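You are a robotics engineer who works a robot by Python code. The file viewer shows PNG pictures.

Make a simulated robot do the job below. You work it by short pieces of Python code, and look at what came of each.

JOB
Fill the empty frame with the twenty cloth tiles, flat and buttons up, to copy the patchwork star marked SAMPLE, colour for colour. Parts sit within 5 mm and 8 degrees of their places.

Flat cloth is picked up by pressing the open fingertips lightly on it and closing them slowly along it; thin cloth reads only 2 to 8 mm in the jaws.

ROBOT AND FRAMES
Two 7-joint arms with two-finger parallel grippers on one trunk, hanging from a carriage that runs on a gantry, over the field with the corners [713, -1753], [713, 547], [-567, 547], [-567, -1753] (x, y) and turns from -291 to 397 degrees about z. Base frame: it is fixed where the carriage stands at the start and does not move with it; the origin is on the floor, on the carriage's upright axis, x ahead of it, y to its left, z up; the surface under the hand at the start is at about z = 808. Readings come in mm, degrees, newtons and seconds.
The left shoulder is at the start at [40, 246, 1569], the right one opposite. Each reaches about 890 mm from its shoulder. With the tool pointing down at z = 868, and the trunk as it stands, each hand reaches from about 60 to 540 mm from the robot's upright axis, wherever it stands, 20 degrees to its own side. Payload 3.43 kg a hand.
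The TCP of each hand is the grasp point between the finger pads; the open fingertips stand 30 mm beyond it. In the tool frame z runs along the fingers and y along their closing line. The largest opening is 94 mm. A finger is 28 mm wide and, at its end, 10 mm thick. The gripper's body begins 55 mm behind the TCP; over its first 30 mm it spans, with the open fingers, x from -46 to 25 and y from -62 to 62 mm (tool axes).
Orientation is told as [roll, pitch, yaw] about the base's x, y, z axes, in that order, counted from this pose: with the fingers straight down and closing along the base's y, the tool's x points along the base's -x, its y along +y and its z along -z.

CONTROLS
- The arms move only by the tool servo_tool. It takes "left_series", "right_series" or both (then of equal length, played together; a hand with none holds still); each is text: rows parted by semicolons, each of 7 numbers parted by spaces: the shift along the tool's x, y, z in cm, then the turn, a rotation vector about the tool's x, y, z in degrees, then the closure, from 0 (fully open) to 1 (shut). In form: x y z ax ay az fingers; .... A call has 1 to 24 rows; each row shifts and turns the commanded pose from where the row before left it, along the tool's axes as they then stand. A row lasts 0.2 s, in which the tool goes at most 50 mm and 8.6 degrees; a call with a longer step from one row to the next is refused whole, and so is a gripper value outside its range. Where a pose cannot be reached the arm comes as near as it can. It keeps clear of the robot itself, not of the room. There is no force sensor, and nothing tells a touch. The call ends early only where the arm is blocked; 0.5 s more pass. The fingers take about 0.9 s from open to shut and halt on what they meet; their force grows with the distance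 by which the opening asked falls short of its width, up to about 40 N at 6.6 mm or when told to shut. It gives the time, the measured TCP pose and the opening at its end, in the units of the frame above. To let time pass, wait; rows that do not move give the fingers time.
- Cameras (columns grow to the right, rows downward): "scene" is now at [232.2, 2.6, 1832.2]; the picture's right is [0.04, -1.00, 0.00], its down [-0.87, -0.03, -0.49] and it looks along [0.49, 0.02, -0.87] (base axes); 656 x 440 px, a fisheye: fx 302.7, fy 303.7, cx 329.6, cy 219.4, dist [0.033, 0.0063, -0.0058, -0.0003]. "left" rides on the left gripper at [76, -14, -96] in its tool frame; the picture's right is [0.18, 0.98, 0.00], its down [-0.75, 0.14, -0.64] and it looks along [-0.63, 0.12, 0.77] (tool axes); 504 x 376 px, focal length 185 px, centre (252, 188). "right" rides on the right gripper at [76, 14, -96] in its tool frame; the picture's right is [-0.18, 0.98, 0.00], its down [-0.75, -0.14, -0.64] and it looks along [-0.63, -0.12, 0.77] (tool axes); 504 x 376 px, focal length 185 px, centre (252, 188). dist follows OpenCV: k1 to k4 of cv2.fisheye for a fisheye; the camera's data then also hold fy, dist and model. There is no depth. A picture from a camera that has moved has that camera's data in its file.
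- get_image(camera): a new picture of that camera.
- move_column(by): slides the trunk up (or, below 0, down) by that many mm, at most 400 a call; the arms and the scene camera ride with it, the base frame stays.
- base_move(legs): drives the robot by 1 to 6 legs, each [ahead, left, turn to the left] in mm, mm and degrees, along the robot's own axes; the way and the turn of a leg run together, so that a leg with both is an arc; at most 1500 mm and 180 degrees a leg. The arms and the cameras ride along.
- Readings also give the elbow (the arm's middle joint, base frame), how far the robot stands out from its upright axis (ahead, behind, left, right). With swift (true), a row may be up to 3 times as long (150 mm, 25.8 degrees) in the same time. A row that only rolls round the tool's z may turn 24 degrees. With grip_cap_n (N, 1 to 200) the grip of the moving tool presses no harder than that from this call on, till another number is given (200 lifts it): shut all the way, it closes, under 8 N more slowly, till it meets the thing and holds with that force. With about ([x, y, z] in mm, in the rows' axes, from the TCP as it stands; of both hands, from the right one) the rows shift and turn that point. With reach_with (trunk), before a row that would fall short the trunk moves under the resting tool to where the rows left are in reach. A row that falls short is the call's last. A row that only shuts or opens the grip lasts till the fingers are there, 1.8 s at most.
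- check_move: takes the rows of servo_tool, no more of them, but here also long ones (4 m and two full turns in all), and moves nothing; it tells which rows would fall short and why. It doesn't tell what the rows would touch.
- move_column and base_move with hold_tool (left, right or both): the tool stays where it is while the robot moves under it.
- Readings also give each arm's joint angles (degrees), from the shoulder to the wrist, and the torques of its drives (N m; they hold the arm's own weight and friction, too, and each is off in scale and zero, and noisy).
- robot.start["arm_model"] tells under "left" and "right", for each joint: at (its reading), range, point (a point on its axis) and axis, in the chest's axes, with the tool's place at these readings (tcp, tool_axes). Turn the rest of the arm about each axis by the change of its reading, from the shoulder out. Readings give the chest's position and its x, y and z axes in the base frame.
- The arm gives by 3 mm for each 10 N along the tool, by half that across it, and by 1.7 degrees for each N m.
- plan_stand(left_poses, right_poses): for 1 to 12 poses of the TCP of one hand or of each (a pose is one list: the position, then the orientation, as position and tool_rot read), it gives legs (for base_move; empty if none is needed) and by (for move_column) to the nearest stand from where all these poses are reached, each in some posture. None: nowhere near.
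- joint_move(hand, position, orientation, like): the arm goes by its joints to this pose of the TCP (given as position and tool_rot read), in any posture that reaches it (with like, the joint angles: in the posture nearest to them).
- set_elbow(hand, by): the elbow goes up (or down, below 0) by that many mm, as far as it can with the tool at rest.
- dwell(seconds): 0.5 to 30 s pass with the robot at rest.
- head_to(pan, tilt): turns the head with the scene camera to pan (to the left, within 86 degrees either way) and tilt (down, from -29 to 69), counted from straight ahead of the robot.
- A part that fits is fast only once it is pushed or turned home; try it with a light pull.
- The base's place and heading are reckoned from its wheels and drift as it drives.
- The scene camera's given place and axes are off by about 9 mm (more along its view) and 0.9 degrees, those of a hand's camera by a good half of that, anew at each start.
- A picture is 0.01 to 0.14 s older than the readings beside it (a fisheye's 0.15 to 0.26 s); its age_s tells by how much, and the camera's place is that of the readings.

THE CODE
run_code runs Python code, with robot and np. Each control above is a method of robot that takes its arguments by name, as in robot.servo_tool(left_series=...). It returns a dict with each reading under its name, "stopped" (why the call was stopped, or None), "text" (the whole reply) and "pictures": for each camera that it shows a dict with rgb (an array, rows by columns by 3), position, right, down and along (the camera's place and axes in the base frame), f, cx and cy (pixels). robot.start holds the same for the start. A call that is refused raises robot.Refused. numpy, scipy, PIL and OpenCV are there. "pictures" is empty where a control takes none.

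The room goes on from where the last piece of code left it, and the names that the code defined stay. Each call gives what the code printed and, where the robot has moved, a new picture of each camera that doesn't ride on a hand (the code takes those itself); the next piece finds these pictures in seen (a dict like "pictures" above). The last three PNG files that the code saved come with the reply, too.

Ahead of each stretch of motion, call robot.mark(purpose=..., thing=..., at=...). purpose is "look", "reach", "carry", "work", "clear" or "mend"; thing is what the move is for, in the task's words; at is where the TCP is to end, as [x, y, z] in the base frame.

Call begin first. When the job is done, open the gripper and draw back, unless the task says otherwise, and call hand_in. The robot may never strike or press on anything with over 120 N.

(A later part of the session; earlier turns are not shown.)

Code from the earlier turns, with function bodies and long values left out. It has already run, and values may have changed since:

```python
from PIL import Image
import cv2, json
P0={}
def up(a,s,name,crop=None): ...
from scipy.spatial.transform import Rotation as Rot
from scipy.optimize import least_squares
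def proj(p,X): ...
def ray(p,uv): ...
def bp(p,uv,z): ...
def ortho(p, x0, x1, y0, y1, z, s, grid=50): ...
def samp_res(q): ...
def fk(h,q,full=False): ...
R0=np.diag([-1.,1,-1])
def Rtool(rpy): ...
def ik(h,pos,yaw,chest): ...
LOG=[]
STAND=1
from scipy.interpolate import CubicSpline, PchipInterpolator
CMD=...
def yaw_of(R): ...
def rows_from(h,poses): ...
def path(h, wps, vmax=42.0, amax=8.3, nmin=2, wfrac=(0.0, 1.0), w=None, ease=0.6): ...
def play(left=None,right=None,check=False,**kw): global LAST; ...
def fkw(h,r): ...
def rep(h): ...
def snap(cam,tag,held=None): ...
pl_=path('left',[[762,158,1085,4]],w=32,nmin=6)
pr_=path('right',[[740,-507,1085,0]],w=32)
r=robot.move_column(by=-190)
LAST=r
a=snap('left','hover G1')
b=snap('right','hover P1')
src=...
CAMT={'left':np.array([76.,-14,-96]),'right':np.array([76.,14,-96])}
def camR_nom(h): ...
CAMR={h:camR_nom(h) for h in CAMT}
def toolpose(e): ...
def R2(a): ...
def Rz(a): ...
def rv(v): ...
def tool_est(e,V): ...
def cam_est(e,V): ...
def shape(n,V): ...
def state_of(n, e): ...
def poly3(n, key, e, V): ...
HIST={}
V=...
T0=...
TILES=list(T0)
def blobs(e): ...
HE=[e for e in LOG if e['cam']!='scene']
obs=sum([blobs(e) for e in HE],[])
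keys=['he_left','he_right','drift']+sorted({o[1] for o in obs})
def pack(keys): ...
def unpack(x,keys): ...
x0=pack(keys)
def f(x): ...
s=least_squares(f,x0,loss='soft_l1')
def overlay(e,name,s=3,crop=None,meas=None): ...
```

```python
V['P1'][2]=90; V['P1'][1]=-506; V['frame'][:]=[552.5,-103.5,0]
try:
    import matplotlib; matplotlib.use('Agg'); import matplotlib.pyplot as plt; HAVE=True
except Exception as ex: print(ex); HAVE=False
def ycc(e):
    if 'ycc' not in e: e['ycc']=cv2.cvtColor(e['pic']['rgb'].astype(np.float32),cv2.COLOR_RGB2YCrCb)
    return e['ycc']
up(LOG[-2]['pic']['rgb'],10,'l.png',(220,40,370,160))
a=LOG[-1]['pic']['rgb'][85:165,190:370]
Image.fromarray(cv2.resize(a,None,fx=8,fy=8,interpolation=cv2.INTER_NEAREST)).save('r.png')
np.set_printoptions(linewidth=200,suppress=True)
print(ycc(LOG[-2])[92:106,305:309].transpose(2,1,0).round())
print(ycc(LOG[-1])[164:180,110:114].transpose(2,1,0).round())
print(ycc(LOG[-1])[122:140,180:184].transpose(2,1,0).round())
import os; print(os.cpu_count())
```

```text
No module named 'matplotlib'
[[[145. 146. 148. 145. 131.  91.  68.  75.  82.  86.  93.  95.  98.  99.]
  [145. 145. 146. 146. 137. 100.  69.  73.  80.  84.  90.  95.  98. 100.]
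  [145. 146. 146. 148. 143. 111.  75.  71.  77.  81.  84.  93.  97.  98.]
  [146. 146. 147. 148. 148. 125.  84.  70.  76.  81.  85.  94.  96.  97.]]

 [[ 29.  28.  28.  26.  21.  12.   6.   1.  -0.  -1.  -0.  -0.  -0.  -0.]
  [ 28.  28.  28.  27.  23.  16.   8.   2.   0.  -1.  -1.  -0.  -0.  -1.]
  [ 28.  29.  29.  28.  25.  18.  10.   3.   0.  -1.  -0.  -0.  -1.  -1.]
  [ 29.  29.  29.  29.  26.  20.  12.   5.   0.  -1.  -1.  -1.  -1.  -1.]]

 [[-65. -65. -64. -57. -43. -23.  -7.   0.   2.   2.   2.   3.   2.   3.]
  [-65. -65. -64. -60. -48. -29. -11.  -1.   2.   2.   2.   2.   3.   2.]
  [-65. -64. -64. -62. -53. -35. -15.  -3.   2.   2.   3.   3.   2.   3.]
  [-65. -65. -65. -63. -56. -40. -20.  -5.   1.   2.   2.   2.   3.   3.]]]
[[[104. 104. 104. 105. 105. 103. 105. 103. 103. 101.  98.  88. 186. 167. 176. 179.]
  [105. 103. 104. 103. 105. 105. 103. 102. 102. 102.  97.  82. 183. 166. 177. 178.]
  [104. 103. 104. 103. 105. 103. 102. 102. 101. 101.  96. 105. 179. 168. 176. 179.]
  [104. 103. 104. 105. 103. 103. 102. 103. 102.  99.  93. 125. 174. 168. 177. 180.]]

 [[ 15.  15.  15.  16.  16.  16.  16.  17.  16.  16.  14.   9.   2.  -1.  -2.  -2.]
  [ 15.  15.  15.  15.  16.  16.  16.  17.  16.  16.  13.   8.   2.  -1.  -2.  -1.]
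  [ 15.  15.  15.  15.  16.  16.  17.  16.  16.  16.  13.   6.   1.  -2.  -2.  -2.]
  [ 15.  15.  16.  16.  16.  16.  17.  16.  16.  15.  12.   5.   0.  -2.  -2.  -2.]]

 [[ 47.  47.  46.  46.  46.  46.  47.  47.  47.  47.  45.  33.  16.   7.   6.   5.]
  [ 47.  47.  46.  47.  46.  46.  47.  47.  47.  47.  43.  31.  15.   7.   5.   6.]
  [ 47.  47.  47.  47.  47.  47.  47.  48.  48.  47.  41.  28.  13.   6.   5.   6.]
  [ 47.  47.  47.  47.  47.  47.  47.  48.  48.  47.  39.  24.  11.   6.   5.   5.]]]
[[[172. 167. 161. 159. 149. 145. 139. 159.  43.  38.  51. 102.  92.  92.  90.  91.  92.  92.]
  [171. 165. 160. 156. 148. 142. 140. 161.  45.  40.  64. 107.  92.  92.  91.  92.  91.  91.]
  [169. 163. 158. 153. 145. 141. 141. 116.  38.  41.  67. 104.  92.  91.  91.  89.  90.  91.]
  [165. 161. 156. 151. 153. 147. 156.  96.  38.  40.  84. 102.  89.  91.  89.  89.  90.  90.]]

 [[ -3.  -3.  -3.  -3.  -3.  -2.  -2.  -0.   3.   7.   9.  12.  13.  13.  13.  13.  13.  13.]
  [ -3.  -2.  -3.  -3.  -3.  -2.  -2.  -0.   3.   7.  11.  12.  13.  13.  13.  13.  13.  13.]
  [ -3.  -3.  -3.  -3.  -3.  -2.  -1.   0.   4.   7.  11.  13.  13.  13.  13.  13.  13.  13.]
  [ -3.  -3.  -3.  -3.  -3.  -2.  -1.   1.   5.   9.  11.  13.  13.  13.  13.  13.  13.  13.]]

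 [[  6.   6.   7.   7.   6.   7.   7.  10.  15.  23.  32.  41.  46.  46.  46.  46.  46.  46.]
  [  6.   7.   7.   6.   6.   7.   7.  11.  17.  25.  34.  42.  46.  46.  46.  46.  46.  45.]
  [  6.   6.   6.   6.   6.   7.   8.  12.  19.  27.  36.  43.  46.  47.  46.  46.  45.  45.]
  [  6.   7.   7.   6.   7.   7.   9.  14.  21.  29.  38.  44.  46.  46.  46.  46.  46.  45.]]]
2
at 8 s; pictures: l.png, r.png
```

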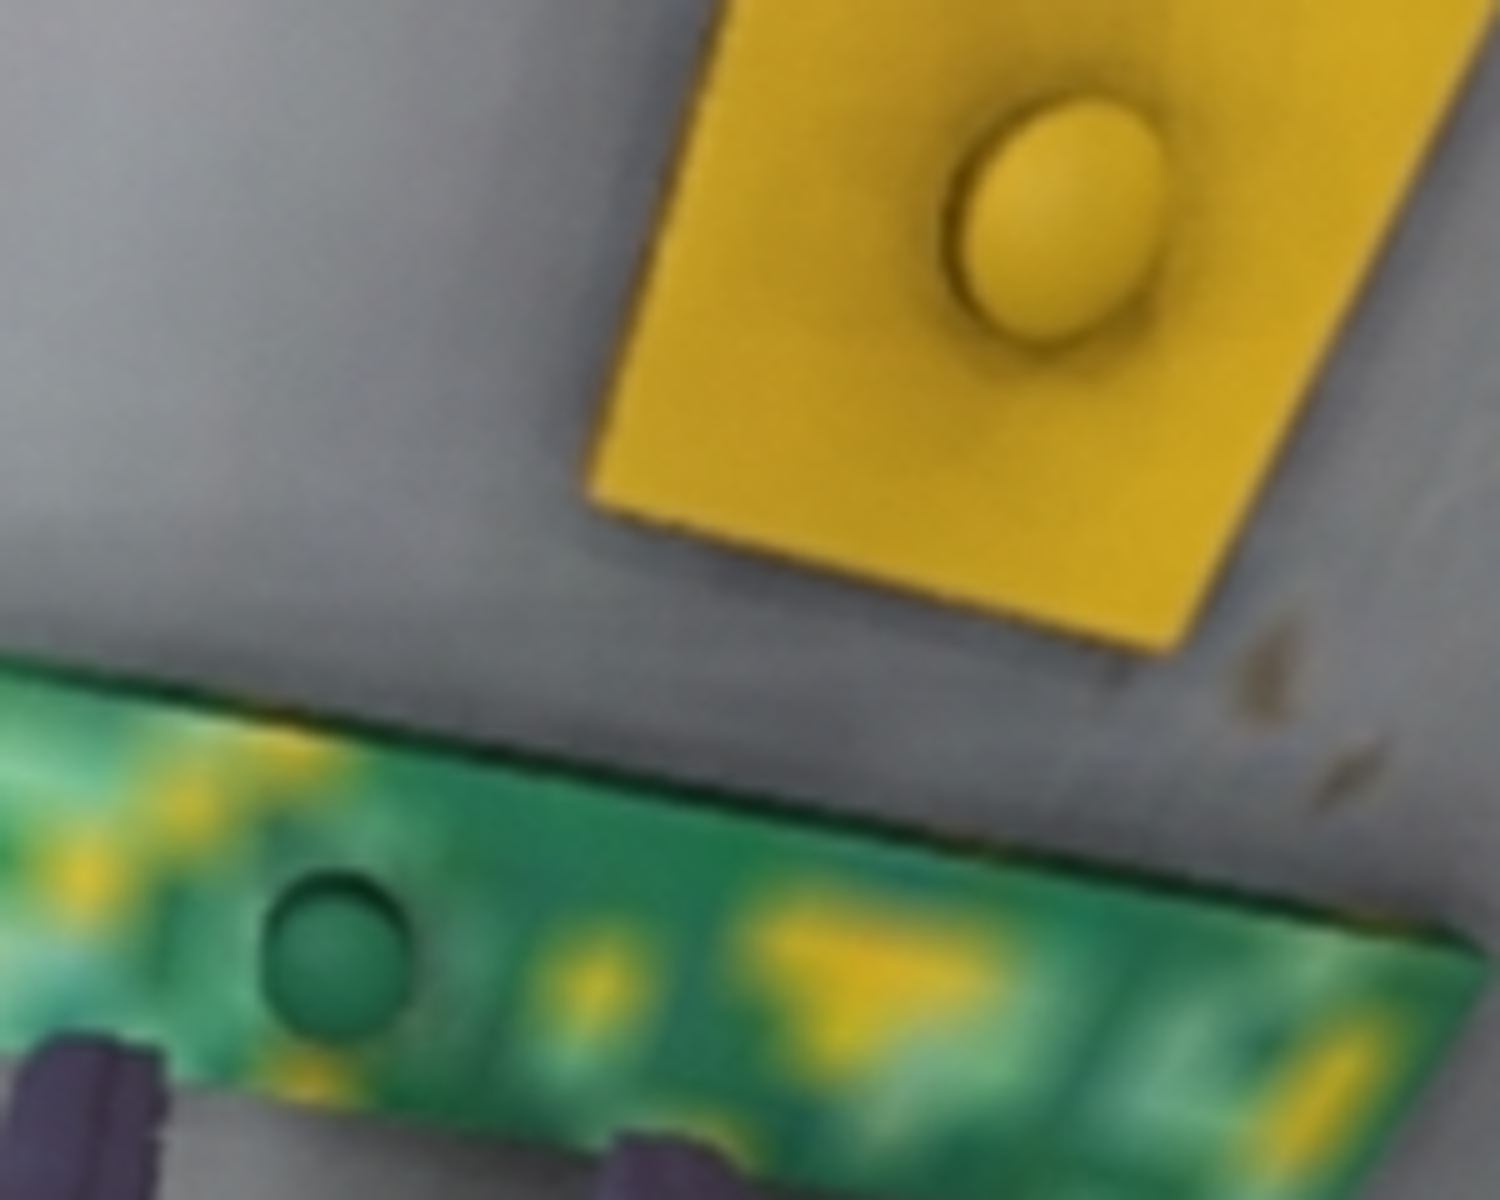

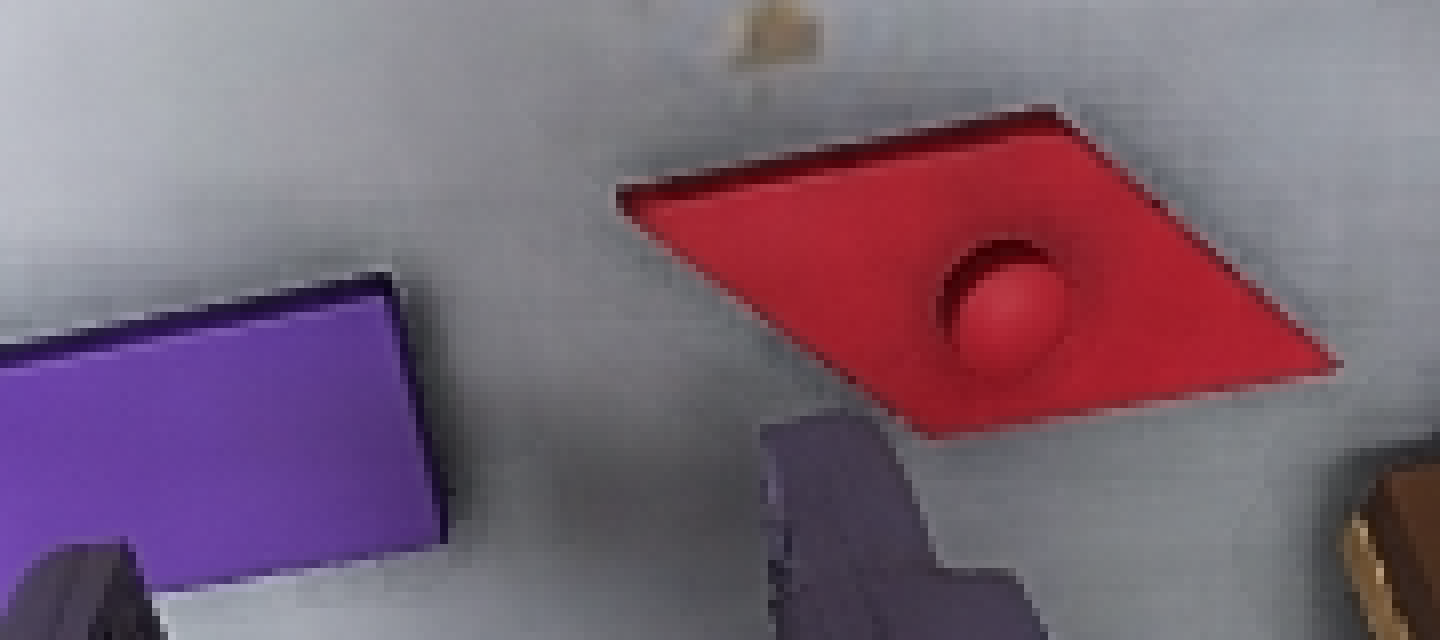

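```python
import time
src=r'''
from scipy.special import ndtr
BODY={'left':np.array([[128,224],[393,254],[427,312],[504,330],[504,376],[0,376],[40,330],[88,285]]),
      'right':np.array([[107,251],[382,220],[424,285],[476,376],[0,376],[68,312]])}
def box(x,y,z): return np.array([[a,b,c] for a in x for b in y for c in z],float)
def hullfill(m,uv,val=1):
    if np.abs(uv).max()>2e4: return
    cv2.fillConvexPoly(m,cv2.convexHull(np.round(uv*16).astype(np.int32)),val,cv2.LINE_8,4)
def gripmask(e):
    h=e['cam']; c=cam_est(e,V); P,R=tool_est(e,V); w=e['r'][h+'_gripper_width']/2
    m=np.zeros((376,504),np.uint8); cv2.fillPoly(m,[BODY[h].astype(np.int32)],1)
    for s in(1,-1):
        for B in(np.r_[box([-12,12],[w,w+10],[30]),box([-14,14],[w,w+12],[5])],np.r_[box([-14,14],[w,w+19],[8]),box([-17,17],[w,w+21],[-45])],box([-18,18],[w,w+24],[-38,-60])):
            hullfill(m,proj(c,(B*[1,s,1])@R.T+P))
    for pg in e.get('block',[]): cv2.fillPoly(m,[np.array(pg,np.int32)],1)
    return cv2.dilate(m,cv2.getStructuringElement(cv2.MORPH_ELLIPSE,(7,7)))
def esf(h,ch,d):
    if h=='left': return ndtr(d/(0.68 if ch==0 else 1.1))
    if ch: return ndtr(d/0.85)
    return 1.7*ndtr(d/0.38)-0.7*ndtr(d/0.95)
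def clipseg(c,a,b):
    za=(a-c['position'])@c['along']; zb=(b-c['position'])@c['along']
    if za<40 and zb<40: return None
    t0,t1=0.,1.
    if za<40: t0=(40-za)/(zb-za)
    if zb<40: t1=(40-za)/(zb-za)
    return t0,t1
YY,XX=np.mgrid[:376,:504]
SAMPLE_BOX=np.array([[x,y,z] for y in(58,-264) for x,z in((776,826),(790,810),(915,1112),(935,1100))],float)
def measure(e,rng=1.6,names=None,seglen=16):
    h=e['cam']; c=cam_est(e,V); Y=ycc(e); gm=gripmask(e); out=[]
    if ((SAMPLE_BOX-c['position'])@c['along']).min()>15: hullfill(gm,proj(c,SAMPLE_BOX))
    objs={}
    for n in TILES+['Fi','Fo']:
        key=state_of(n,e)
        if key is None or ('@h' in key and not key.endswith(h[0])): continue
        objs[n]=(key,)+poly3(n,key,e,V)
    sil={}; btn=np.zeros_like(gm)
    for n,(key,top,bot) in objs.items():
        if n[0]=='F': continue
        if ((top-c['position'])@c['along']).min()<15: continue
        m=np.zeros_like(gm); hullfill(m,proj(c,np.r_[top,bot])); sil[n]=m
        cen=top.mean(0); an=np.arange(12)*np.pi/6; ring=np.c_[9.5*np.cos(an),9.5*np.sin(an),0*an]
        if ((cen+[0,0,15]-c['position'])@c['along'])>25: hullfill(btn,proj(c,np.r_[cen+ring*.5,cen+ring+[0,0,5],cen+ring+[0,0,13]]))
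    btn=cv2.dilate(btn,np.ones((3,3),np.uint8)); base=gm|btn
    for n,(key,top,bot) in objs.items():
        if names is not None and n not in names: continue
        if n[0]!='F' and (n not in sil or not sil[n].any()): continue
        held='@h' in key
        occ=base.copy(); nb=np.zeros_like(gm)
        for k,m in sil.items():
            if k==n or held or not m.any(): continue
            if '@h' in objs[k][0]: occ|=cv2.dilate(m,np.ones((5,5),np.uint8))
            else: nb|=m
        N=len(top)
        for i in range(N):
            a,b,a2,b2=top[i],top[(i+1)%N],bot[i],bot[(i+1)%N]
            cl=clipseg(c,a,b)
            if cl is None: continue
            L=np.linalg.norm(b-a); nrm=np.cross(b-a,[0,0,1.])/L
            facing=(c['position']-a)@nrm>0
            ts=np.linspace(cl[0],cl[1],200); U=proj(c,a+ts[:,None]*(b-a))
            ins=(U[:,0]>3)&(U[:,0]<500)&(U[:,1]>3)&(U[:,1]<372)
            mg=(7. if n[0] in 'RBT' else 3.)/L
            ins&=(ts>mg)&(ts<1-mg)
            if ins.sum()<5: continue
            tv=U[ins][-1]-U[ins][0]; ln=np.linalg.norm(tv)
            if ln<7: continue
            tv/=ln; nv=np.array([-tv[1],tv[0]]); mid=a+ts[ins].mean()*(b-a)
            if (proj(c,mid+nrm)-proj(c,mid))@nv<0: nv=-nv
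            u0=U[ins][0]; S=(U-u0)@tv; Ui=np.round(U).astype(int).clip(0,[503,375])
            ok=ins&(occ[Ui[:,1],Ui[:,0]]==0)
            lab=np.cumsum(np.r_[1,np.diff(ok.astype(int))!=0])
            for l in np.unique(lab[ok]):
                ii=np.where(lab==l)[0]; s0,s1=S[ii[0]]+.5,S[ii[-1]]-.5
                if s1-s0<7: continue
                ns=max(1,int(round((s1-s0)/(seglen if n[0]!='F' else seglen*1.5))))
                for j in range(ns):
                    sa,sb=s0+(s1-s0)*j/ns,s0+(s1-s0)*(j+1)/ns; sm=(sa+sb)/2; t=np.interp(sm,S,ts)
                    um=u0+tv*sm; Xm=a+t*(b-a)
                    pxmm=(proj(c,Xm+nrm)-proj(c,Xm))@nv
                    if pxmm<0.22: continue
                    w=max(0.,(proj(c,a2+t*(b2-a2))-um)@nv) if facing else 0.
                    # a neighbour just beyond this edge?
                    pn=np.round(um[None]+nv*np.array([1.5,3.,4.5])[:,None]).astype(int).clip(0,[503,375])
                    adj=nb[pn[:,1],pn[:,0]].any()
                    if adj and not ADJ: continue
                    if n=='Fo' and w>1.0: wmode='top'
                    else: wmode='both'
                    lo=-(2.6+rng); hi=w+2.6+rng
                    if (n=='Fo' or adj) and w>5: hi=min(hi,2.4+rng); w=0.; wmode='top'
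                    if adj: hi=2.6+rng+1
                    ex=int((sb-sa)/2+max(-lo,hi)+2); x0,y0=int(um[0]),int(um[1])
                    sl=(slice(max(y0-ex,0),y0+ex+1),slice(max(x0-ex,0),x0+ex+1))
                    dx=XX[sl]-um[0]; dy=YY[sl]-um[1]; d=dx*nv[0]+dy*nv[1]; s=dx*tv[0]+dy*tv[1]
                    m=(abs(s)<=(sb-sa)/2)&(d>lo)&(d<hi); tot=m.sum(); m&=occ[sl]==0
                    if n[0]!='F':
                        # keep inner pixels clear of the tile's other edges
                        Ut=proj(c,top); cc=Ut.mean(0)
                        for k in range(N):
                            if k==i: continue
                            ek=Ut[(k+1)%N]-Ut[k]; nk=np.array([-ek[1],ek[0]])/np.linalg.norm(ek); nk*=np.sign((cc-Ut[k])@nk)
                            m&=((XX[sl]-Ut[k][0])*nk[0]+(YY[sl]-Ut[k][1])*nk[1]>1.2)
                    if m.sum()<0.6*tot or m.sum()<30: continue
                    d=d[m]; s=s[m]/(sb-sa); I=Y[sl][m]
                    if (d<-1.5).sum()<6 or (d>(0 if adj else w)+1.5).sum()<6: continue
                    res=fitprof(h,d,s,I,w,rng,adj)
                    if res is None: continue
                    o,o2,q=res
                    base_m=dict(e=e,n=n,key=key,i=i,t=t,nv=nv,pxmm=pxmm,w=w,adj=adj)
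                    sig=np.hypot(0.12,q)*(1.6 if 0.3<w<1.8 else 1)*(1.5 if adj else 1)*(1.5 if n=='Fo' else 1)
                    out.append(dict(base_m,which=0,uv=um+nv*o,sig=sig))
                    if o2 is not None and wmode=='both' and not held and not adj: out.append(dict(base_m,which=1,uv=um+nv*o2,sig=sig*1.5))
    return out
ADJ=False
def fitprof(h,d,s,I,w,rng,adj=False):
    def cost(O,W):
        tot=0; n=len(d); D=d[None]-O[:,None]
        for ch,cols,wt in((0,[0],1.),(1,[1,2],1.5)):
            A=esf(h,ch,D)
            if W is None: Bm=[1-A,A,(1-A)*s,A*s,A*np.clip(D,0,None)/4,(1-A)*np.clip(D,None,0)/4]; reg=[1e-6,1e-6,1e-3,1e-3,.3,.6]
            else:
                B=esf(h,ch,D-W[:,None]); Bm=[1-A,B,(1-A)*s,B*s,B*np.clip(D-W[:,None],0,None)/4,(1-A)*np.clip(D,None,0)/4,A-B]; reg=[1e-6,1e-6,1e-3,1e-3,.3,.6,1e-6]
            M=np.stack(Bm,-1); H=M.transpose(0,2,1)@M+np.diag(reg)
            if W is not None:
                v=np.zeros(7); v[0]=0.45 if not adj else 0.3; v[6]=-1; H=H+np.outer(v,v)*0.6
            y=I[:,cols]; g=M.transpose(0,2,1)@y; x=np.linalg.solve(H,g)
            tot=tot+wt*((y*y).sum()-(g*x).sum((1,2)))
        return tot
    O=np.arange(-rng,rng+.01,0.2); o2=None
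    if adj: w=1.0
    if w<0.25: W=None
    else: W=np.full(len(O),w)
    C=cost(O,W); k=C.argmin()
    if k==0 or k==len(O)-1: return None
    if w>=2.2 or adj:
        oo,ww=np.meshgrid(O[k]+np.arange(-.8,.81,.2),(w+np.arange(-1.0,1.01,.2)) if not adj else np.arange(0.3,3.5,0.3)); C2=cost(oo.ravel(),ww.ravel()); j=C2.argmin()
        w=ww.ravel()[j]; O=oo.ravel()[j]+np.arange(-.4,.41,.2); C=cost(O,np.full(5,w)); k=int(np.clip(C.argmin(),1,3)); two=True
    else: two=False
    cv=C[k-1]+C[k+1]-2*C[k]
    if cv<=0: return None
    o=O[k]+np.clip(0.1*(C[k-1]-C[k+1])/cv,-.3,.3)
    q=np.sqrt(max(C[k],1)/len(d)*2/(cv/0.04))*2.0
    if q>0.5: return None
    return o,(o+w if two else None),q
PRIOR={'he_left':(np.zeros(7),[3,3,3,.5,.5,.5,.3]),'he_right':(np.zeros(7),[3,3,3,.5,.5,.5,.3]),'drift':(np.zeros(3),[5,5,.3]),'zt':([808.],[1.5]),'fz':([4.,10.],[3,4])}
IMSIG=np.array([.5,.5,.5,.08,.08,.08])
def objkeys(n,key):
    if n[0]=='F': return ['frame','fsz','fz','zt']
    sk={'G':'strip','P':'strip','S':'sq','R':'dia','B':'dia','T':'tri'}[n[0]]
    return [key,sk,'th']+([] if '@h' in key else ['zt']+(['fz'] if '@f' in key else []))
def pts(n,key,e,W,I):
    top,bot=poly3(n,key,e,W); i,t,wh=I; N=len(top); A=np.stack([top,bot])
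    return A[wh,i]*(1-t[:,None])+A[wh,(i+1)%N]*t[:,None]
EXTRA=[]
def adjust(ims,fixed=(),only=None,iters=3,verbose=True):
    G=[];keys=[]
    for e in ims:
        V.setdefault('im%d'%e['idx'],np.zeros(6)); gs={}
        for m in e.get('meas',[]): gs.setdefault((m['n'],m['key']),[]).append(m)
        if not gs: continue
        ck=['he_'+e['cam'],'im%d'%e['idx']]+(['drift'] if e['stand']==0 else [])
        gl=[]
        for (n,key),ms in gs.items():
            I=(np.array([m['i'] for m in ms]),np.array([m['t'] for m in ms]),np.array([m['which'] for m in ms]))
            gl.append((n,key,I,np.array([m['uv'] for m in ms]),np.array([m['nv'] for m in ms]),np.array([m['sig'] for m in ms]),ms)); keys+=objkeys(n,key)
        keys+=ck; G.append((e,ck,gl))
    for ks,fn in EXTRA: keys+=[k for k in ks if only is None]
    keys=[k for k in dict.fromkeys(keys) if k not in fixed and (only is None or only(k))]
    off={};n=0
    for k in keys: off[k]=n; n+=len(V[k])
    eps=1e-3
    def pert(k,j):
        W=dict(V); W[k]=V[k].copy(); W[k][j]+=eps; return W
    for it in range(iters):
        H=np.zeros((n,n)); g=np.zeros(n); allr=[]
        for e,ck,gl in G:
            c=cam_est(e,V); cp=[(k,j,cam_est(e,pert(k,j))) for k in ck if k in off for j in range(len(V[k]))]
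            for nm,key,I,uv,nv,sig,ms in gl:
                X=pts(nm,key,e,V,I); r=((proj(c,X)-uv)*nv).sum(1); cols=[];J=[]
                for k,j,c2 in cp:
                    if '@h' in key and not k.startswith('he'): continue
                    cols.append(off[k]+j); J.append((((proj(c2,X)-uv)*nv).sum(1)-r)/eps)
                for k in objkeys(nm,key):
                    if k not in off: continue
                    for j in range(len(V[k])):
                        cols.append(off[k]+j); J.append((((proj(c,pts(nm,key,e,pert(k,j),I))-uv)*nv).sum(1)-r)/eps)
                for m,x in zip(ms,r): m['res']=x
                allr+=list(r)
                if not cols: continue
                J=np.array(J).T; wt=1/sig**2/(1+(r/sig/2.)**2)
                H[np.ix_(cols,cols)]+=J.T@(J*wt[:,None]); g[cols]+=J.T@(wt*r)
        for ks,fn in EXTRA:
            r=np.atleast_1d(fn(V)); cols=[off[k]+j for k in ks if k in off for j in range(len(V[k]))]
            if not cols: continue
            J=np.array([(np.atleast_1d(fn(pert(k,j)))-r)/eps for k in ks if k in off for j in range(len(V[k]))]).T
            H[np.ix_(cols,cols)]+=J.T@J; g[cols]+=J.T@r
        for k in keys:
            sl=np.arange(off[k],off[k]+len(V[k]))
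            if k in PRIOR: mu,sg=PRIOR[k]
            elif k.startswith('im'): mu,sg=0,IMSIG
            else: mu,sg=V[k],np.full(len(V[k]),5.)
            sg=np.array(sg,float); H[sl,sl]+=1/sg**2; g[sl]+=(V[k]-mu)/sg**2
        dx=-np.linalg.solve(H,g)
        for k in keys: V[k]=V[k]+dx[off[k]:off[k]+len(V[k])]
    sd=np.sqrt(np.diag(np.linalg.inv(H))); SD.update({k:sd[off[k]:off[k]+len(V[k])] for k in keys})
    if verbose: print('n',len(allr),'median |res| px',np.median(np.abs(allr)).round(3),'last step',np.abs(dx).max().round(3))
SD={}
def show(*ks):
    for k in ks: print(k,V[k].round(2),'+-',SD.get(k,np.zeros(1)).round(2))
GLOB=['he_left','he_right','drift','zt','th','strip','sq','dia','tri','frame','fsz','fz']
'''
exec(src); open('m2.py','w').write(src)
t=time.time()
for rng in (4.,2.4,1.6,1.6):
    for e in HE: e['meas']=measure(e,rng)
    adjust(HE,iters=3); print(time.time()-t)
show(*GLOB); show(*['im%d'%e['idx'] for e in HE])
overlay(LOG[-2],'l.png',meas=LOG[-2]['meas']); overlay(LOG[-1],'r.png',meas=LOG[-1]['meas']); overlay(LOG[1],'s.png',meas=LOG[1]['meas'])
```

```text
n 555 median |res| px 0.096 last step 0.439
2.0792617797851562
n 581 median |res| px 0.078 last step 0.318
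3.6648120880126953
n 605 median |res| px 0.081 last step 0.116
5.213169813156128
n 614 median |res| px 0.079 last step 0.132
6.810258388519287
he_left [ 0.97 -2.16 -3.88  0.48 -0.13  0.02 -0.15] +- [1.13 1.09 1.3  0.06 0.08 0.12 0.23]
he_right [-0.59  2.08 -1.5  -0.28 -0.44  0.38  0.08] +- [1.17 1.07 1.31 0.05 0.07 0.12 0.21]
drift [-0.72 -0.28  0.04] +- [0.75 0.93 0.06]
zt [806.66] +- [1.24]
th [7.95] +- [0.08]
strip [235.43  38.52] +- [0.47 0.08]
sq [56.87] +- [0.1]
dia [103.57  42.61] +- [0.43 0.21]
tri [79.07 39.14] +- [0.34 0.17]
frame [ 552.25 -103.     -0.08] +- [0.97 0.98 0.12]
fsz [279.54 314.6 ] +- [0.42 0.47]
fz [ 8.55 16.27] +- [0.38 0.17]
im0 [-0.   -0.02  0.42  0.02 -0.01 -0.04] +- [0.44 0.43 0.36 0.06 0.07 0.06]
im1 [-0.01  0.02  0.66 -0.05 -0.01  0.04] +- [0.44 0.43 0.33 0.05 0.06 0.06]
im3 [-0.09 -0.01 -0.35 -0.02 -0.02 -0.07] +- [0.37 0.37 0.32 0.06 0.07 0.05]
im4 [-0.04 -0.13  0.07  0.   -0.04 -0.03] +- [0.39 0.35 0.29 0.05 0.06 0.04]
im6 [ 0.42  0.42 -0.17  0.02 -0.04  0.02] +- [0.37 0.37 0.34 0.06 0.07 0.05]
im7 [-0.04 -0.02 -0.68  0.06 -0.05 -0.01] +- [0.38 0.33 0.3  0.05 0.06 0.04]
im8 [-0.35 -0.44  0.21 -0.03  0.07  0.1 ] +- [0.35 0.33 0.35 0.06 0.06 0.05]
im9 [ 0.1   0.18 -0.01 -0.01  0.08 -0.01] +- [0.37 0.32 0.35 0.05 0.06 0.04]
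at 8 s; pictures: l.png, r.png, s.png
```

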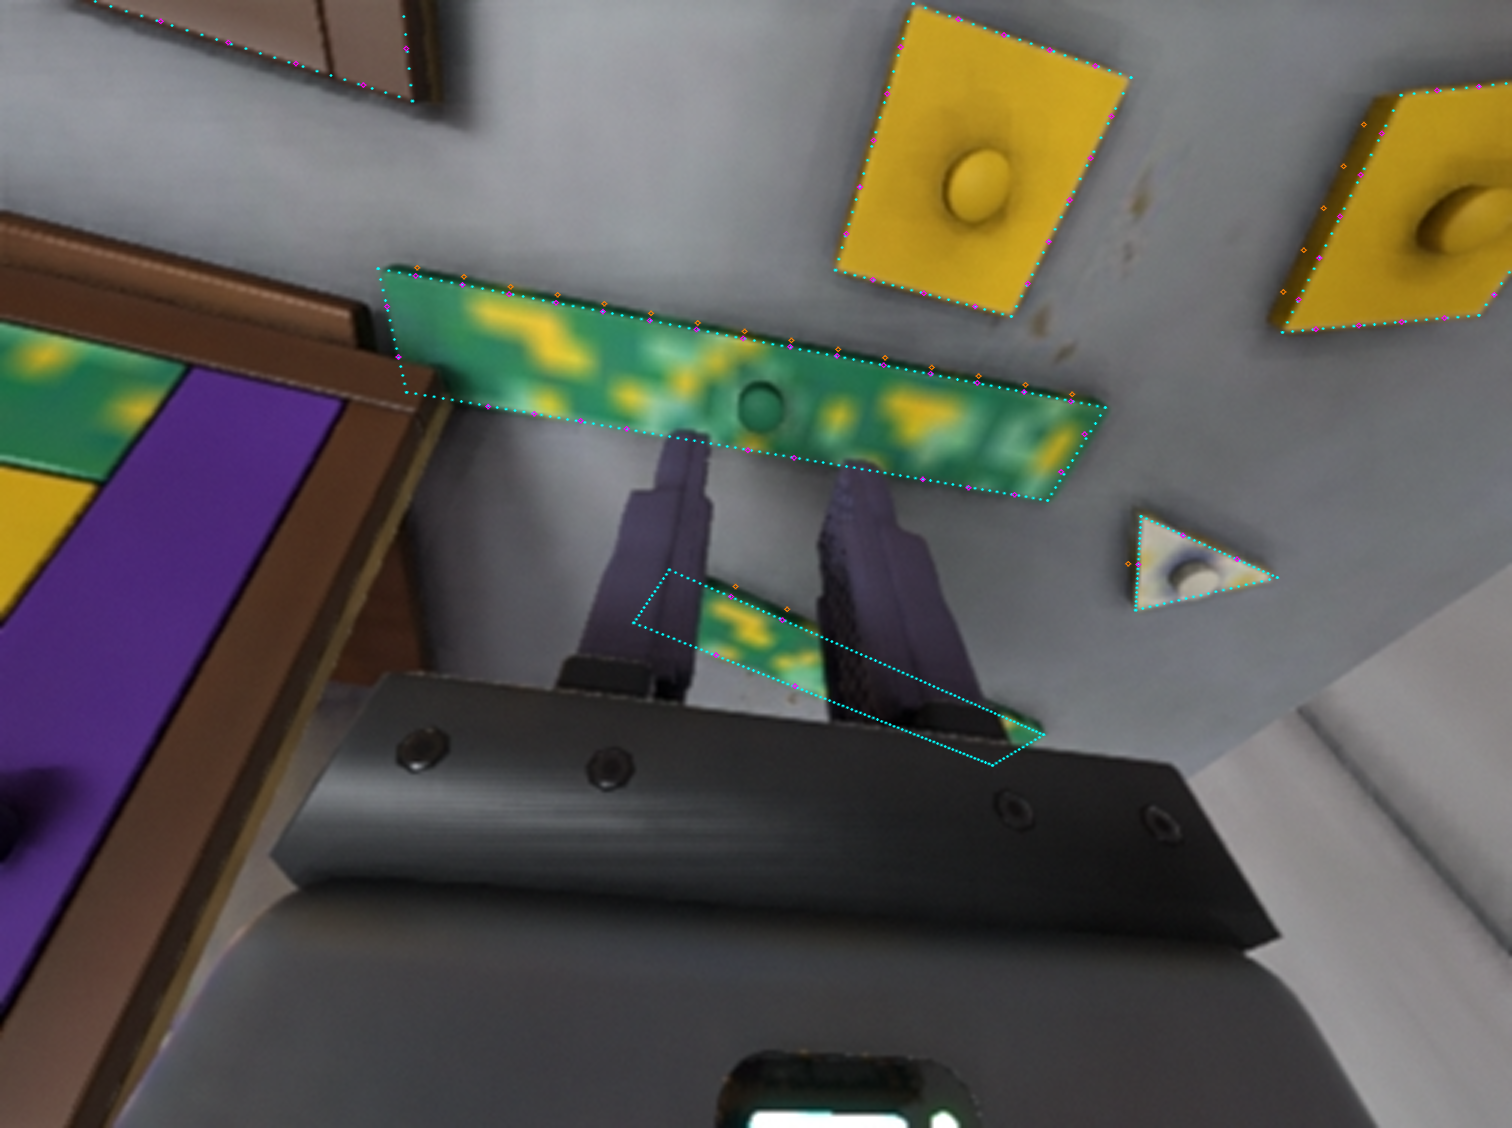

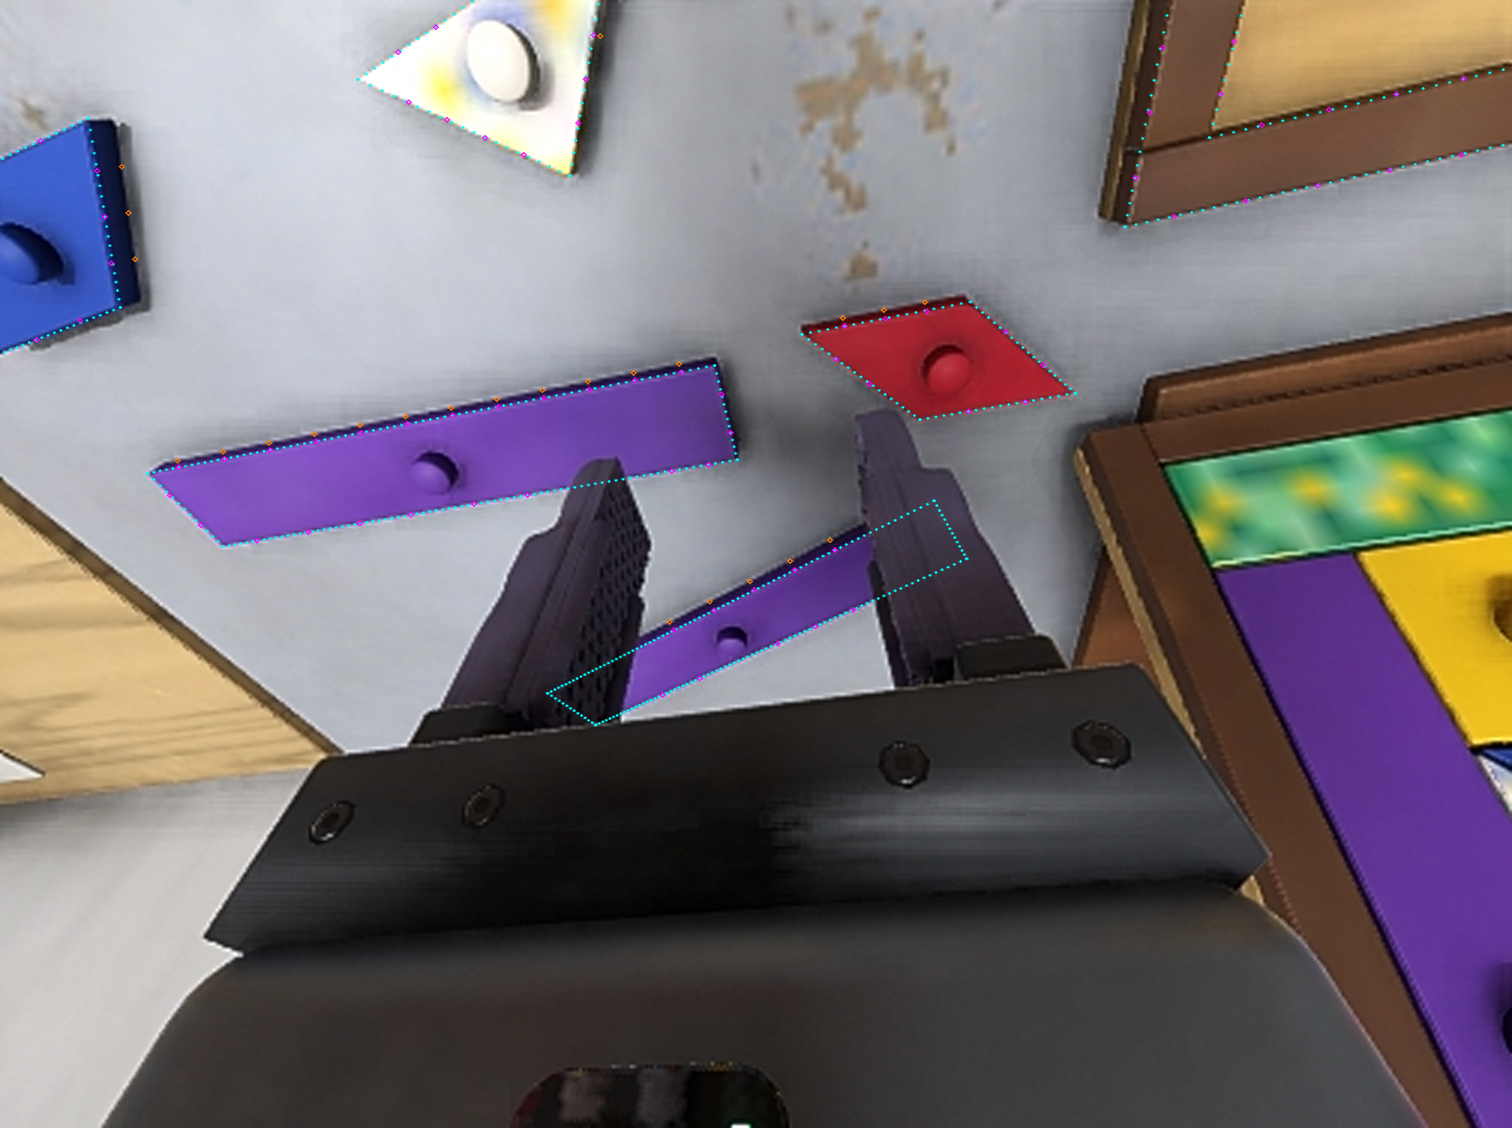

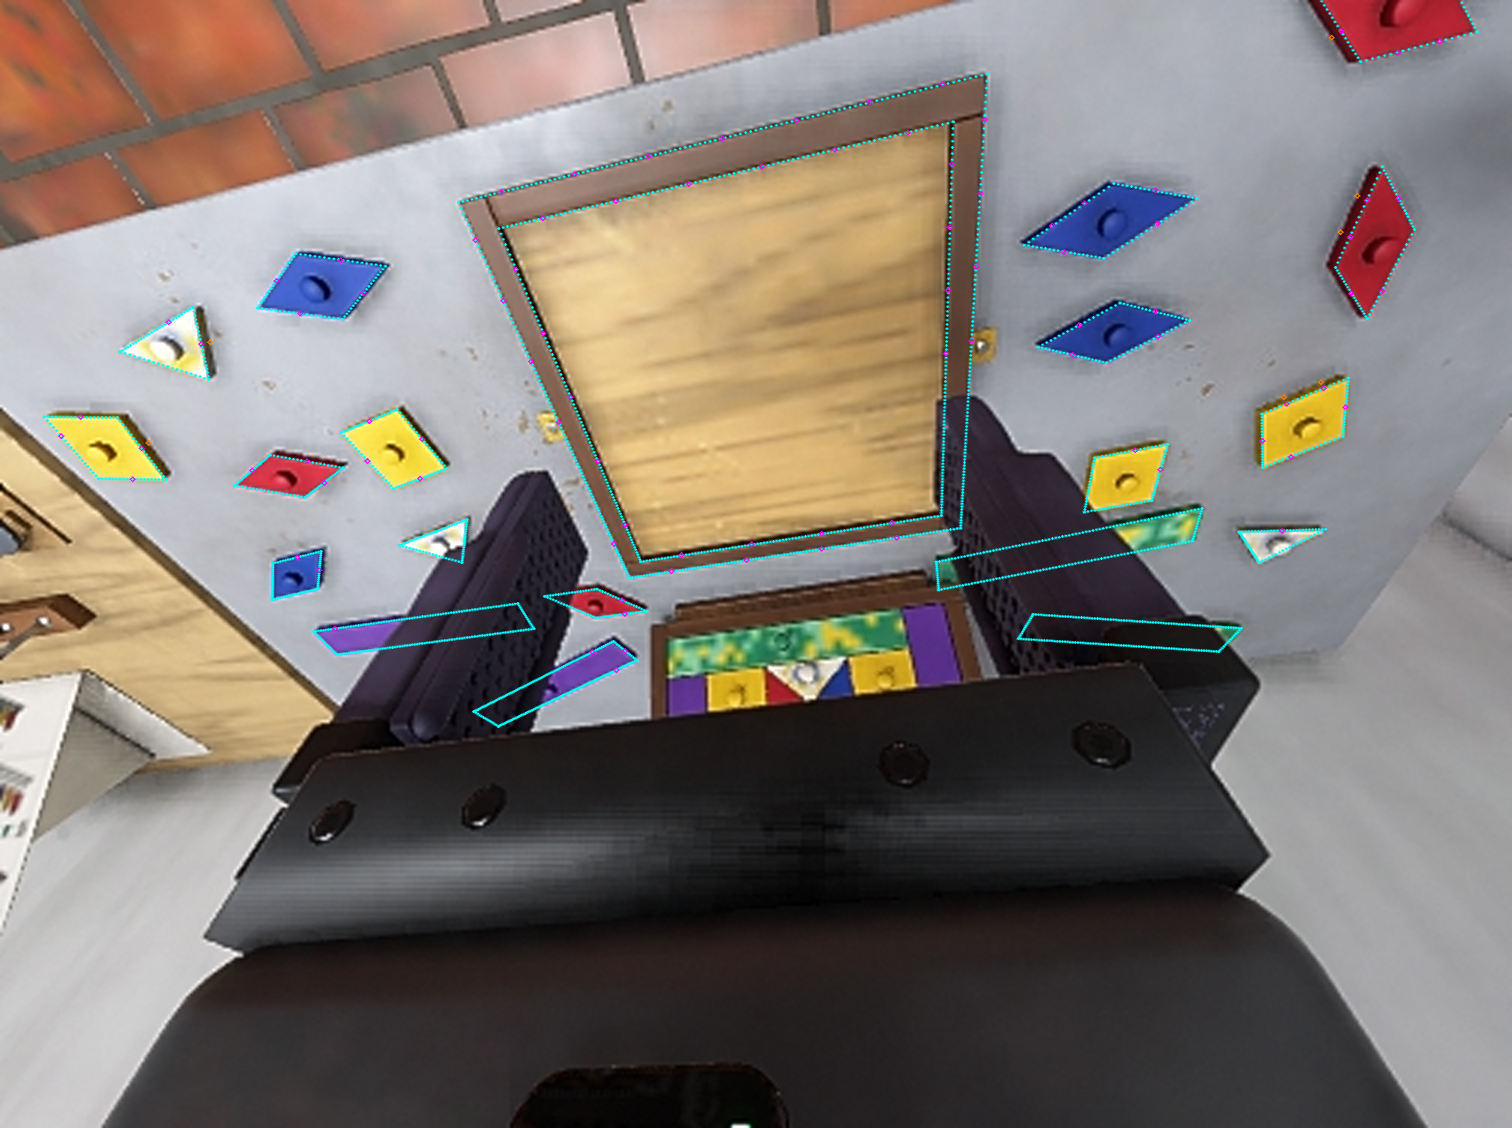

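```python
def crop3(e,X,half=22,s=11,curves=()):
    c=cam_est(e,V); u=np.round(proj(c,X)).astype(int); x0,y0=u[0]-half,u[1]-half
    M=np.array([[s,0,-(x0-.5)*s-.5],[0,s,-(y0-.5)*s-.5]],float)
    im=cv2.warpAffine(e['pic']['rgb'],M,(2*half*s,2*half*s),flags=cv2.INTER_CUBIC)
    im=np.clip(255*(im/255.)**0.7,0,255).astype(np.uint8)
    for C,col in curves:
        for q in proj(c,C)@M[:,:2].T+M[:,2]: cv2.circle(im,(int(round(q[0])),int(round(q[1]))),1,col,-1)
    return im
an=np.arange(24)*np.pi/12; ring=np.c_[np.cos(an),np.sin(an),0*an]
ims=[]
for e,n in((LOG[8],'G1'),(LOG[8],'T1'),(LOG[8],'S2'),(LOG[9],'P1'),(LOG[9],'T3'),(LOG[9],'P2')):
    cen=poly3(n,n,e,V)[0].mean(0)
    ims.append(crop3(e,cen+[0,0,6],curves=[(cen+8*ring+[0,0,z],col) for z,col in((0,(0,255,255)),(10,(255,0,0)))]))
Image.fromarray(np.vstack([np.hstack(ims[:3]),np.hstack(ims[3:])])).save('a.png')
ims=[]
def seg(a,b,n=14): return np.linspace(a,b,n)
for e in (LOG[0],LOG[8],LOG[1],LOG[9]):
    P,R=tool_est(e,V); w=e['r'][e['cam']+'_gripper_width']/2
    for sg in(1,-1):
        C=np.r_[seg([14,w,30],[-14,w,30]),seg([14,w,30],[14,w+10,30],6),seg([14,w,30],[14,w,0]),seg([-14,w,30],[-14,w,0])]*[1,sg,1]
        ims.append(crop3(e,P+R@[5,sg*w,18],half=30,s=6,curves=[(C@R.T+P,(0,255,255))]))
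Image.fromarray(np.vstack([np.hstack(ims[:4]),np.hstack(ims[4:])])).save('b.png')
```

```text
at 8 s; pictures: a.png, b.png
```

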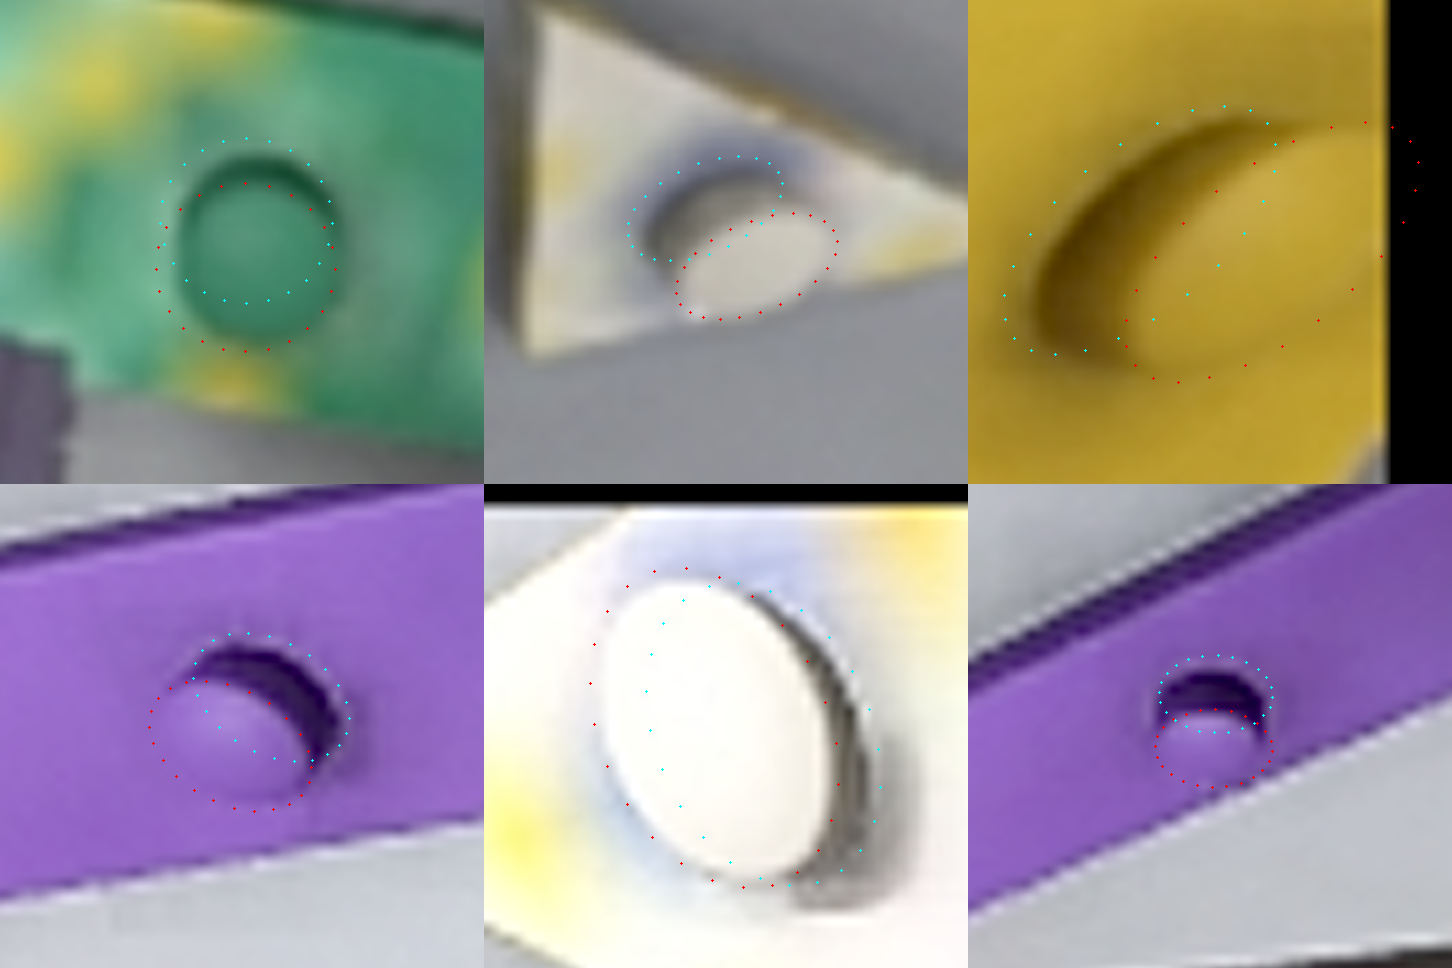

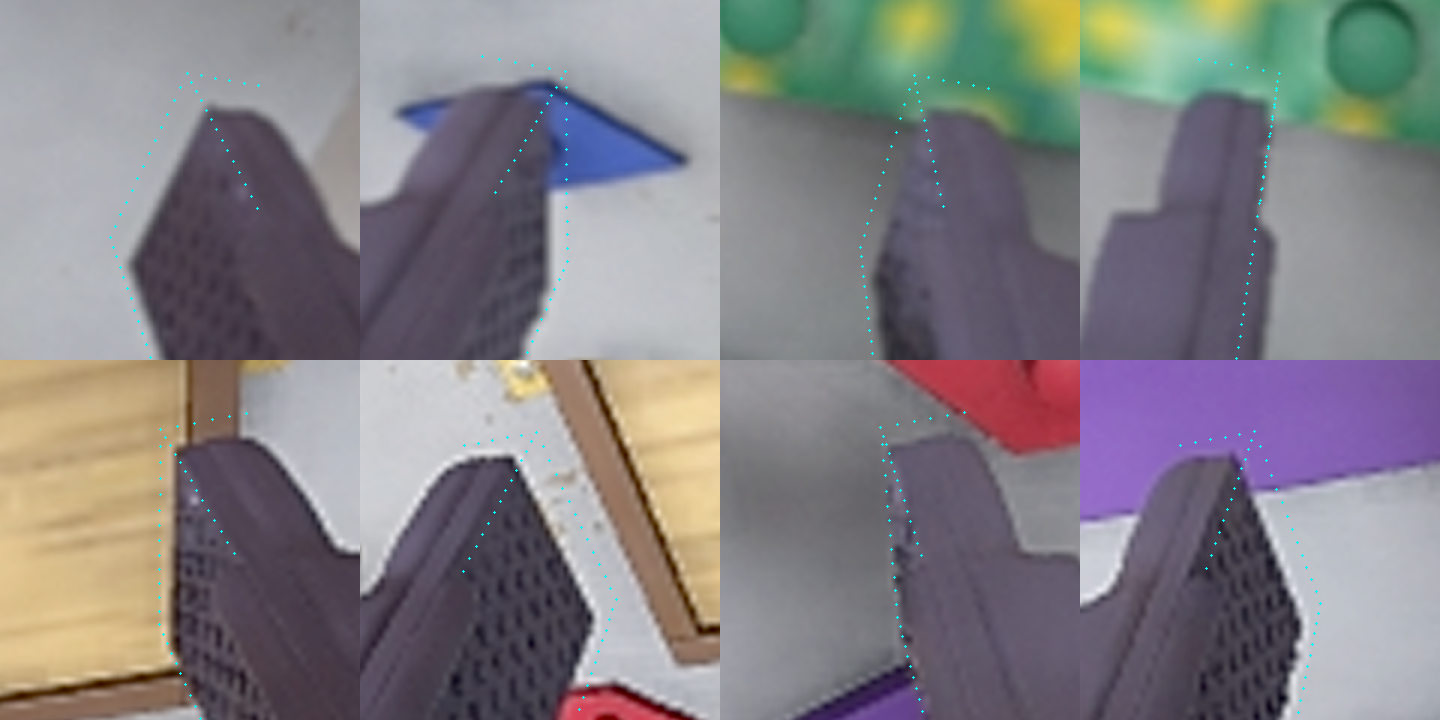

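```python
FO=[]
raw={(0,1):[(1,207,105),(-1,132,263)],(0,-1):[(1,195,88)],(8,1):[(1,205,108),(-1,156,272)],(8,-1):[(1,188,97)],
     (1,1):[(1,176,85),(-1,173,285)],(1,-1):[(1,154,97),(-1,235,260)],(9,1):[(1,171,85)],(9,-1):[(1,154,96),(-1,223,262)]}
for (i,sg),L_ in raw.items():
    e=LOG[i]; P,R=tool_est(e,V); w=e['r'][e['cam']+'_gripper_width']/2
    u=np.round(proj(cam_est(e,V),P+R@[5,sg*w,18])).astype(int)-30
    for sx,a,b in L_: FO.append((e['cam'],sx,sg,w,(np.array([a,b])+.5)/6+u-.5))
def toolcam(h,W):
    c=W['he_'+h]; Rc=rv(c[3:6])@CAMR[h]
    return dict(position=CAMT[h]+c[:3],right=Rc[:,0],down=Rc[:,1],along=Rc[:,2],f=185.+c[6],cx=251.5,cy=187.5)
def fres(W):
    a,z,dy=W['fing']
    return np.concatenate([(proj(toolcam(h,W),[sx*a,sg*(w+dy),z])-uv)/0.6 for h,sx,sg,w,uv in FO])
V['fing']=np.array([14.,30,0]); PRIOR['fing']=([14.,30,0],[1,.5,.5]); PRIOR['zt']=([804.],[6.]); PRIOR['fz']=([8.,16.],[1,1])
EXTRA[:]=[(['he_left','he_right','fing'],fres)]
adjust(HE,iters=5)
for rng in (1.6,1.6):
    for e in HE: e['meas']=measure(e,rng)
    adjust(HE,iters=3)
show(*GLOB,'fing'); print((fres(V)*.6).round(1)); show(*TILES)
```

```text
n 614 median |res| px 0.077 last step 0.036
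n 624 median |res| px 0.08 last step 0.06
n 618 median |res| px 0.079 last step 0.05
he_left [ 1.05 -2.75  1.86  0.5  -0.12 -0.07 -0.05] +- [0.57 0.27 0.92 0.06 0.08 0.07 0.22]
he_right [-1.29  2.41  4.25 -0.26 -0.42  0.3   0.07] +- [0.54 0.25 0.9  0.05 0.07 0.07 0.2 ]
drift [-0.5  -0.75  0.02] +- [0.6  0.83 0.06]
zt [801.38] +- [1.03]
th [7.86] +- [0.08]
strip [235.34  38.48] +- [0.42 0.07]
sq [56.77] +- [0.08]
dia [103.6   42.51] +- [0.42 0.2 ]
tri [79.09 39.11] +- [0.33 0.17]
frame [ 552.77 -103.34    0.01] +- [0.51 0.34 0.06]
fsz [279.08 314.09] +- [0.29 0.33]
fz [ 8.67 16.24] +- [0.35 0.17]
fing [13.56 29.81  0.86] +- [0.17 0.49 0.25]
[ 0.1 -0.5 -0.6 -0.1 -0.7  1.1  0.5 -0.8 -0.5 -0.1  0.7  0.2  0.2  0.4  0.  -0.5 -0.2 -0.3  0.  -0.   0.   0.3  0.3 -0.3  0.1  0.3]
G1 [764.15 153.83  94.5 ] +- [0.63 0.44 0.07]
G2 [899.28 243.97  73.65] +- [0.81 0.9  0.2 ]
P1 [ 746.04 -506.79   89.24] +- [0.7  0.54 0.07]
P2 [ 865.64 -413.69  -67.32] +- [0.75 0.52 0.1 ]
S1 [690.26 193.08   1.88] +- [0.62 0.41 0.11]
S2 [663.6  323.27  20.09] +- [0.69 0.55 0.15]
S3 [ 545.41 -407.2     9.12] +- [0.67 0.56 1.19]
S4 [ 499.   -637.86  -11.33] +- [0.85 0.85 2.59]
T1 [790.02 349.04  -9.  ] +- [0.77 0.65 0.55]
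T2 [ 386.67  415.76 -123.56] +- [0.89 0.79 0.64]
T3 [ 640.89 -421.32   11.08] +- [0.62 0.43 0.15]
T4 [ 438.66 -513.84   11.97] +- [1.35 0.78 4.86]
R1 [533.49 314.01  20.62] +- [0.69 0.57 0.23]
R2 [409.81 266.46  69.1 ] +- [0.66 0.62 0.23]
R3 [ 744.33 -309.54   66.81] +- [0.6  0.34 0.12]
R4 [ 550.19 -511.44   88.63] +- [0.69 0.62 0.39]
B1 [558.59 156.32  89.37] +- [0.6  0.59 0.41]
B2 [484.31 138.4   93.68] +- [0.57 0.54 0.28]
B3 [ 651.49 -586.12  -63.1 ] +- [0.74 0.62 0.13]
B4 [ 423.15 -382.66   93.81] +- [0.64 0.64 0.43]
at 8 s; pictures: none, as the robot has not moved
```

```python
def chk(h,wps):
    poses=[(np.array(w[:3],float),Rtool([0,0,w[3]]),CMD[h]['w']) for w in wps]
    rows,_=rows_from(h,poses)
    return robot.check_move(**{h+'_series':'; '.join(rows)})
r=chk('left',[[764,154,840,4.5],[750,172,845,4.5],[735,172,885,4.5],[672,-83,880,0],[672,-83,848,0],[672,-83,890,0],[760,160,890,-8],[899,244,875,-16],[899,244,840,-16],[880,244,880,-16],[720,150,885,-8],[434,-123,880,0],[434,-123,848,0]])
print(r)
for y in (22.7,-22,-67.3):
  for tgt in ([573,-222],[533,16]):
   for yy in (y+67.3,y+67.3-180):
    print('P2',y,tgt,yy,chk('right',[[866,-414,875,y],[866,-414,840,y],[840,-430,880,y],[700,-400,885,(y+yy)/2],[*tgt,880,yy],[*tgt,848,yy]])['text'][:210])
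for y in (0,-45,-90):
    print('P1',y,chk('right',[[746,-507,875,y],[746,-507,840,y],[746,-507,880,y]])['text'][:200])
```

```text
{'stopped': None, 'text': 'every row is in reach', 'every row is in reach': '', 'pictures': {}}
P2 22.7 [573, -222] 90.0 right hand would fall short: row 4 (row 4: the arm would meet the robot's body; short by 66.0 mm and 15.0 degrees; another posture of the arm reaches the last pose; with reach_with the robot looks for a place f
P2 22.7 [573, -222] -90.0 every row is in reach
P2 22.7 [533, 16] 90.0 right hand would fall short: row 4 (row 4: the arm would meet the robot's body; short by 66.0 mm and 15.0 degrees; another posture of the arm reaches the last pose; with reach_with the robot looks for a place f
P2 22.7 [533, 16] -90.0 every row is in reach
P2 -22 [573, -222] 45.3 right hand would fall short: row 4 (row 4: the arm would meet the robot's body; short by 9.0 mm and 2.0 degrees; another posture of the arm reaches the last pose; with reach_with the robot looks for a place fro
P2 -22 [573, -222] -134.7 every row is in reach
P2 -22 [533, 16] 45.3 right hand would fall short: row 4 (row 4: the arm would meet the robot's body; short by 9.0 mm and 2.0 degrees; another posture of the arm reaches the last pose; with reach_with the robot looks for a place fro
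P2 -22 [533, 16] -134.7 every row is in reach
P2 -67.3 [573, -222] 0.0 every row is in reach
P2 -67.3 [573, -222] -180.0 every row is in reach
P2 -67.3 [533, 16] 0.0 every row is in reach
P2 -67.3 [533, 16] -180.0 right hand would fall short: row 5, 6 (row 5: joint 5, 7 at its end (1 is at the shoulder); short by 52.0 mm and 6.0 degrees; another posture of the arm reaches the last pose; with reach_with the robot looks fo
P1 0 every row is in reach
P1 -45 every row is in reach
P1 -90 every row is in reach
at 8 s; pictures: scene
```

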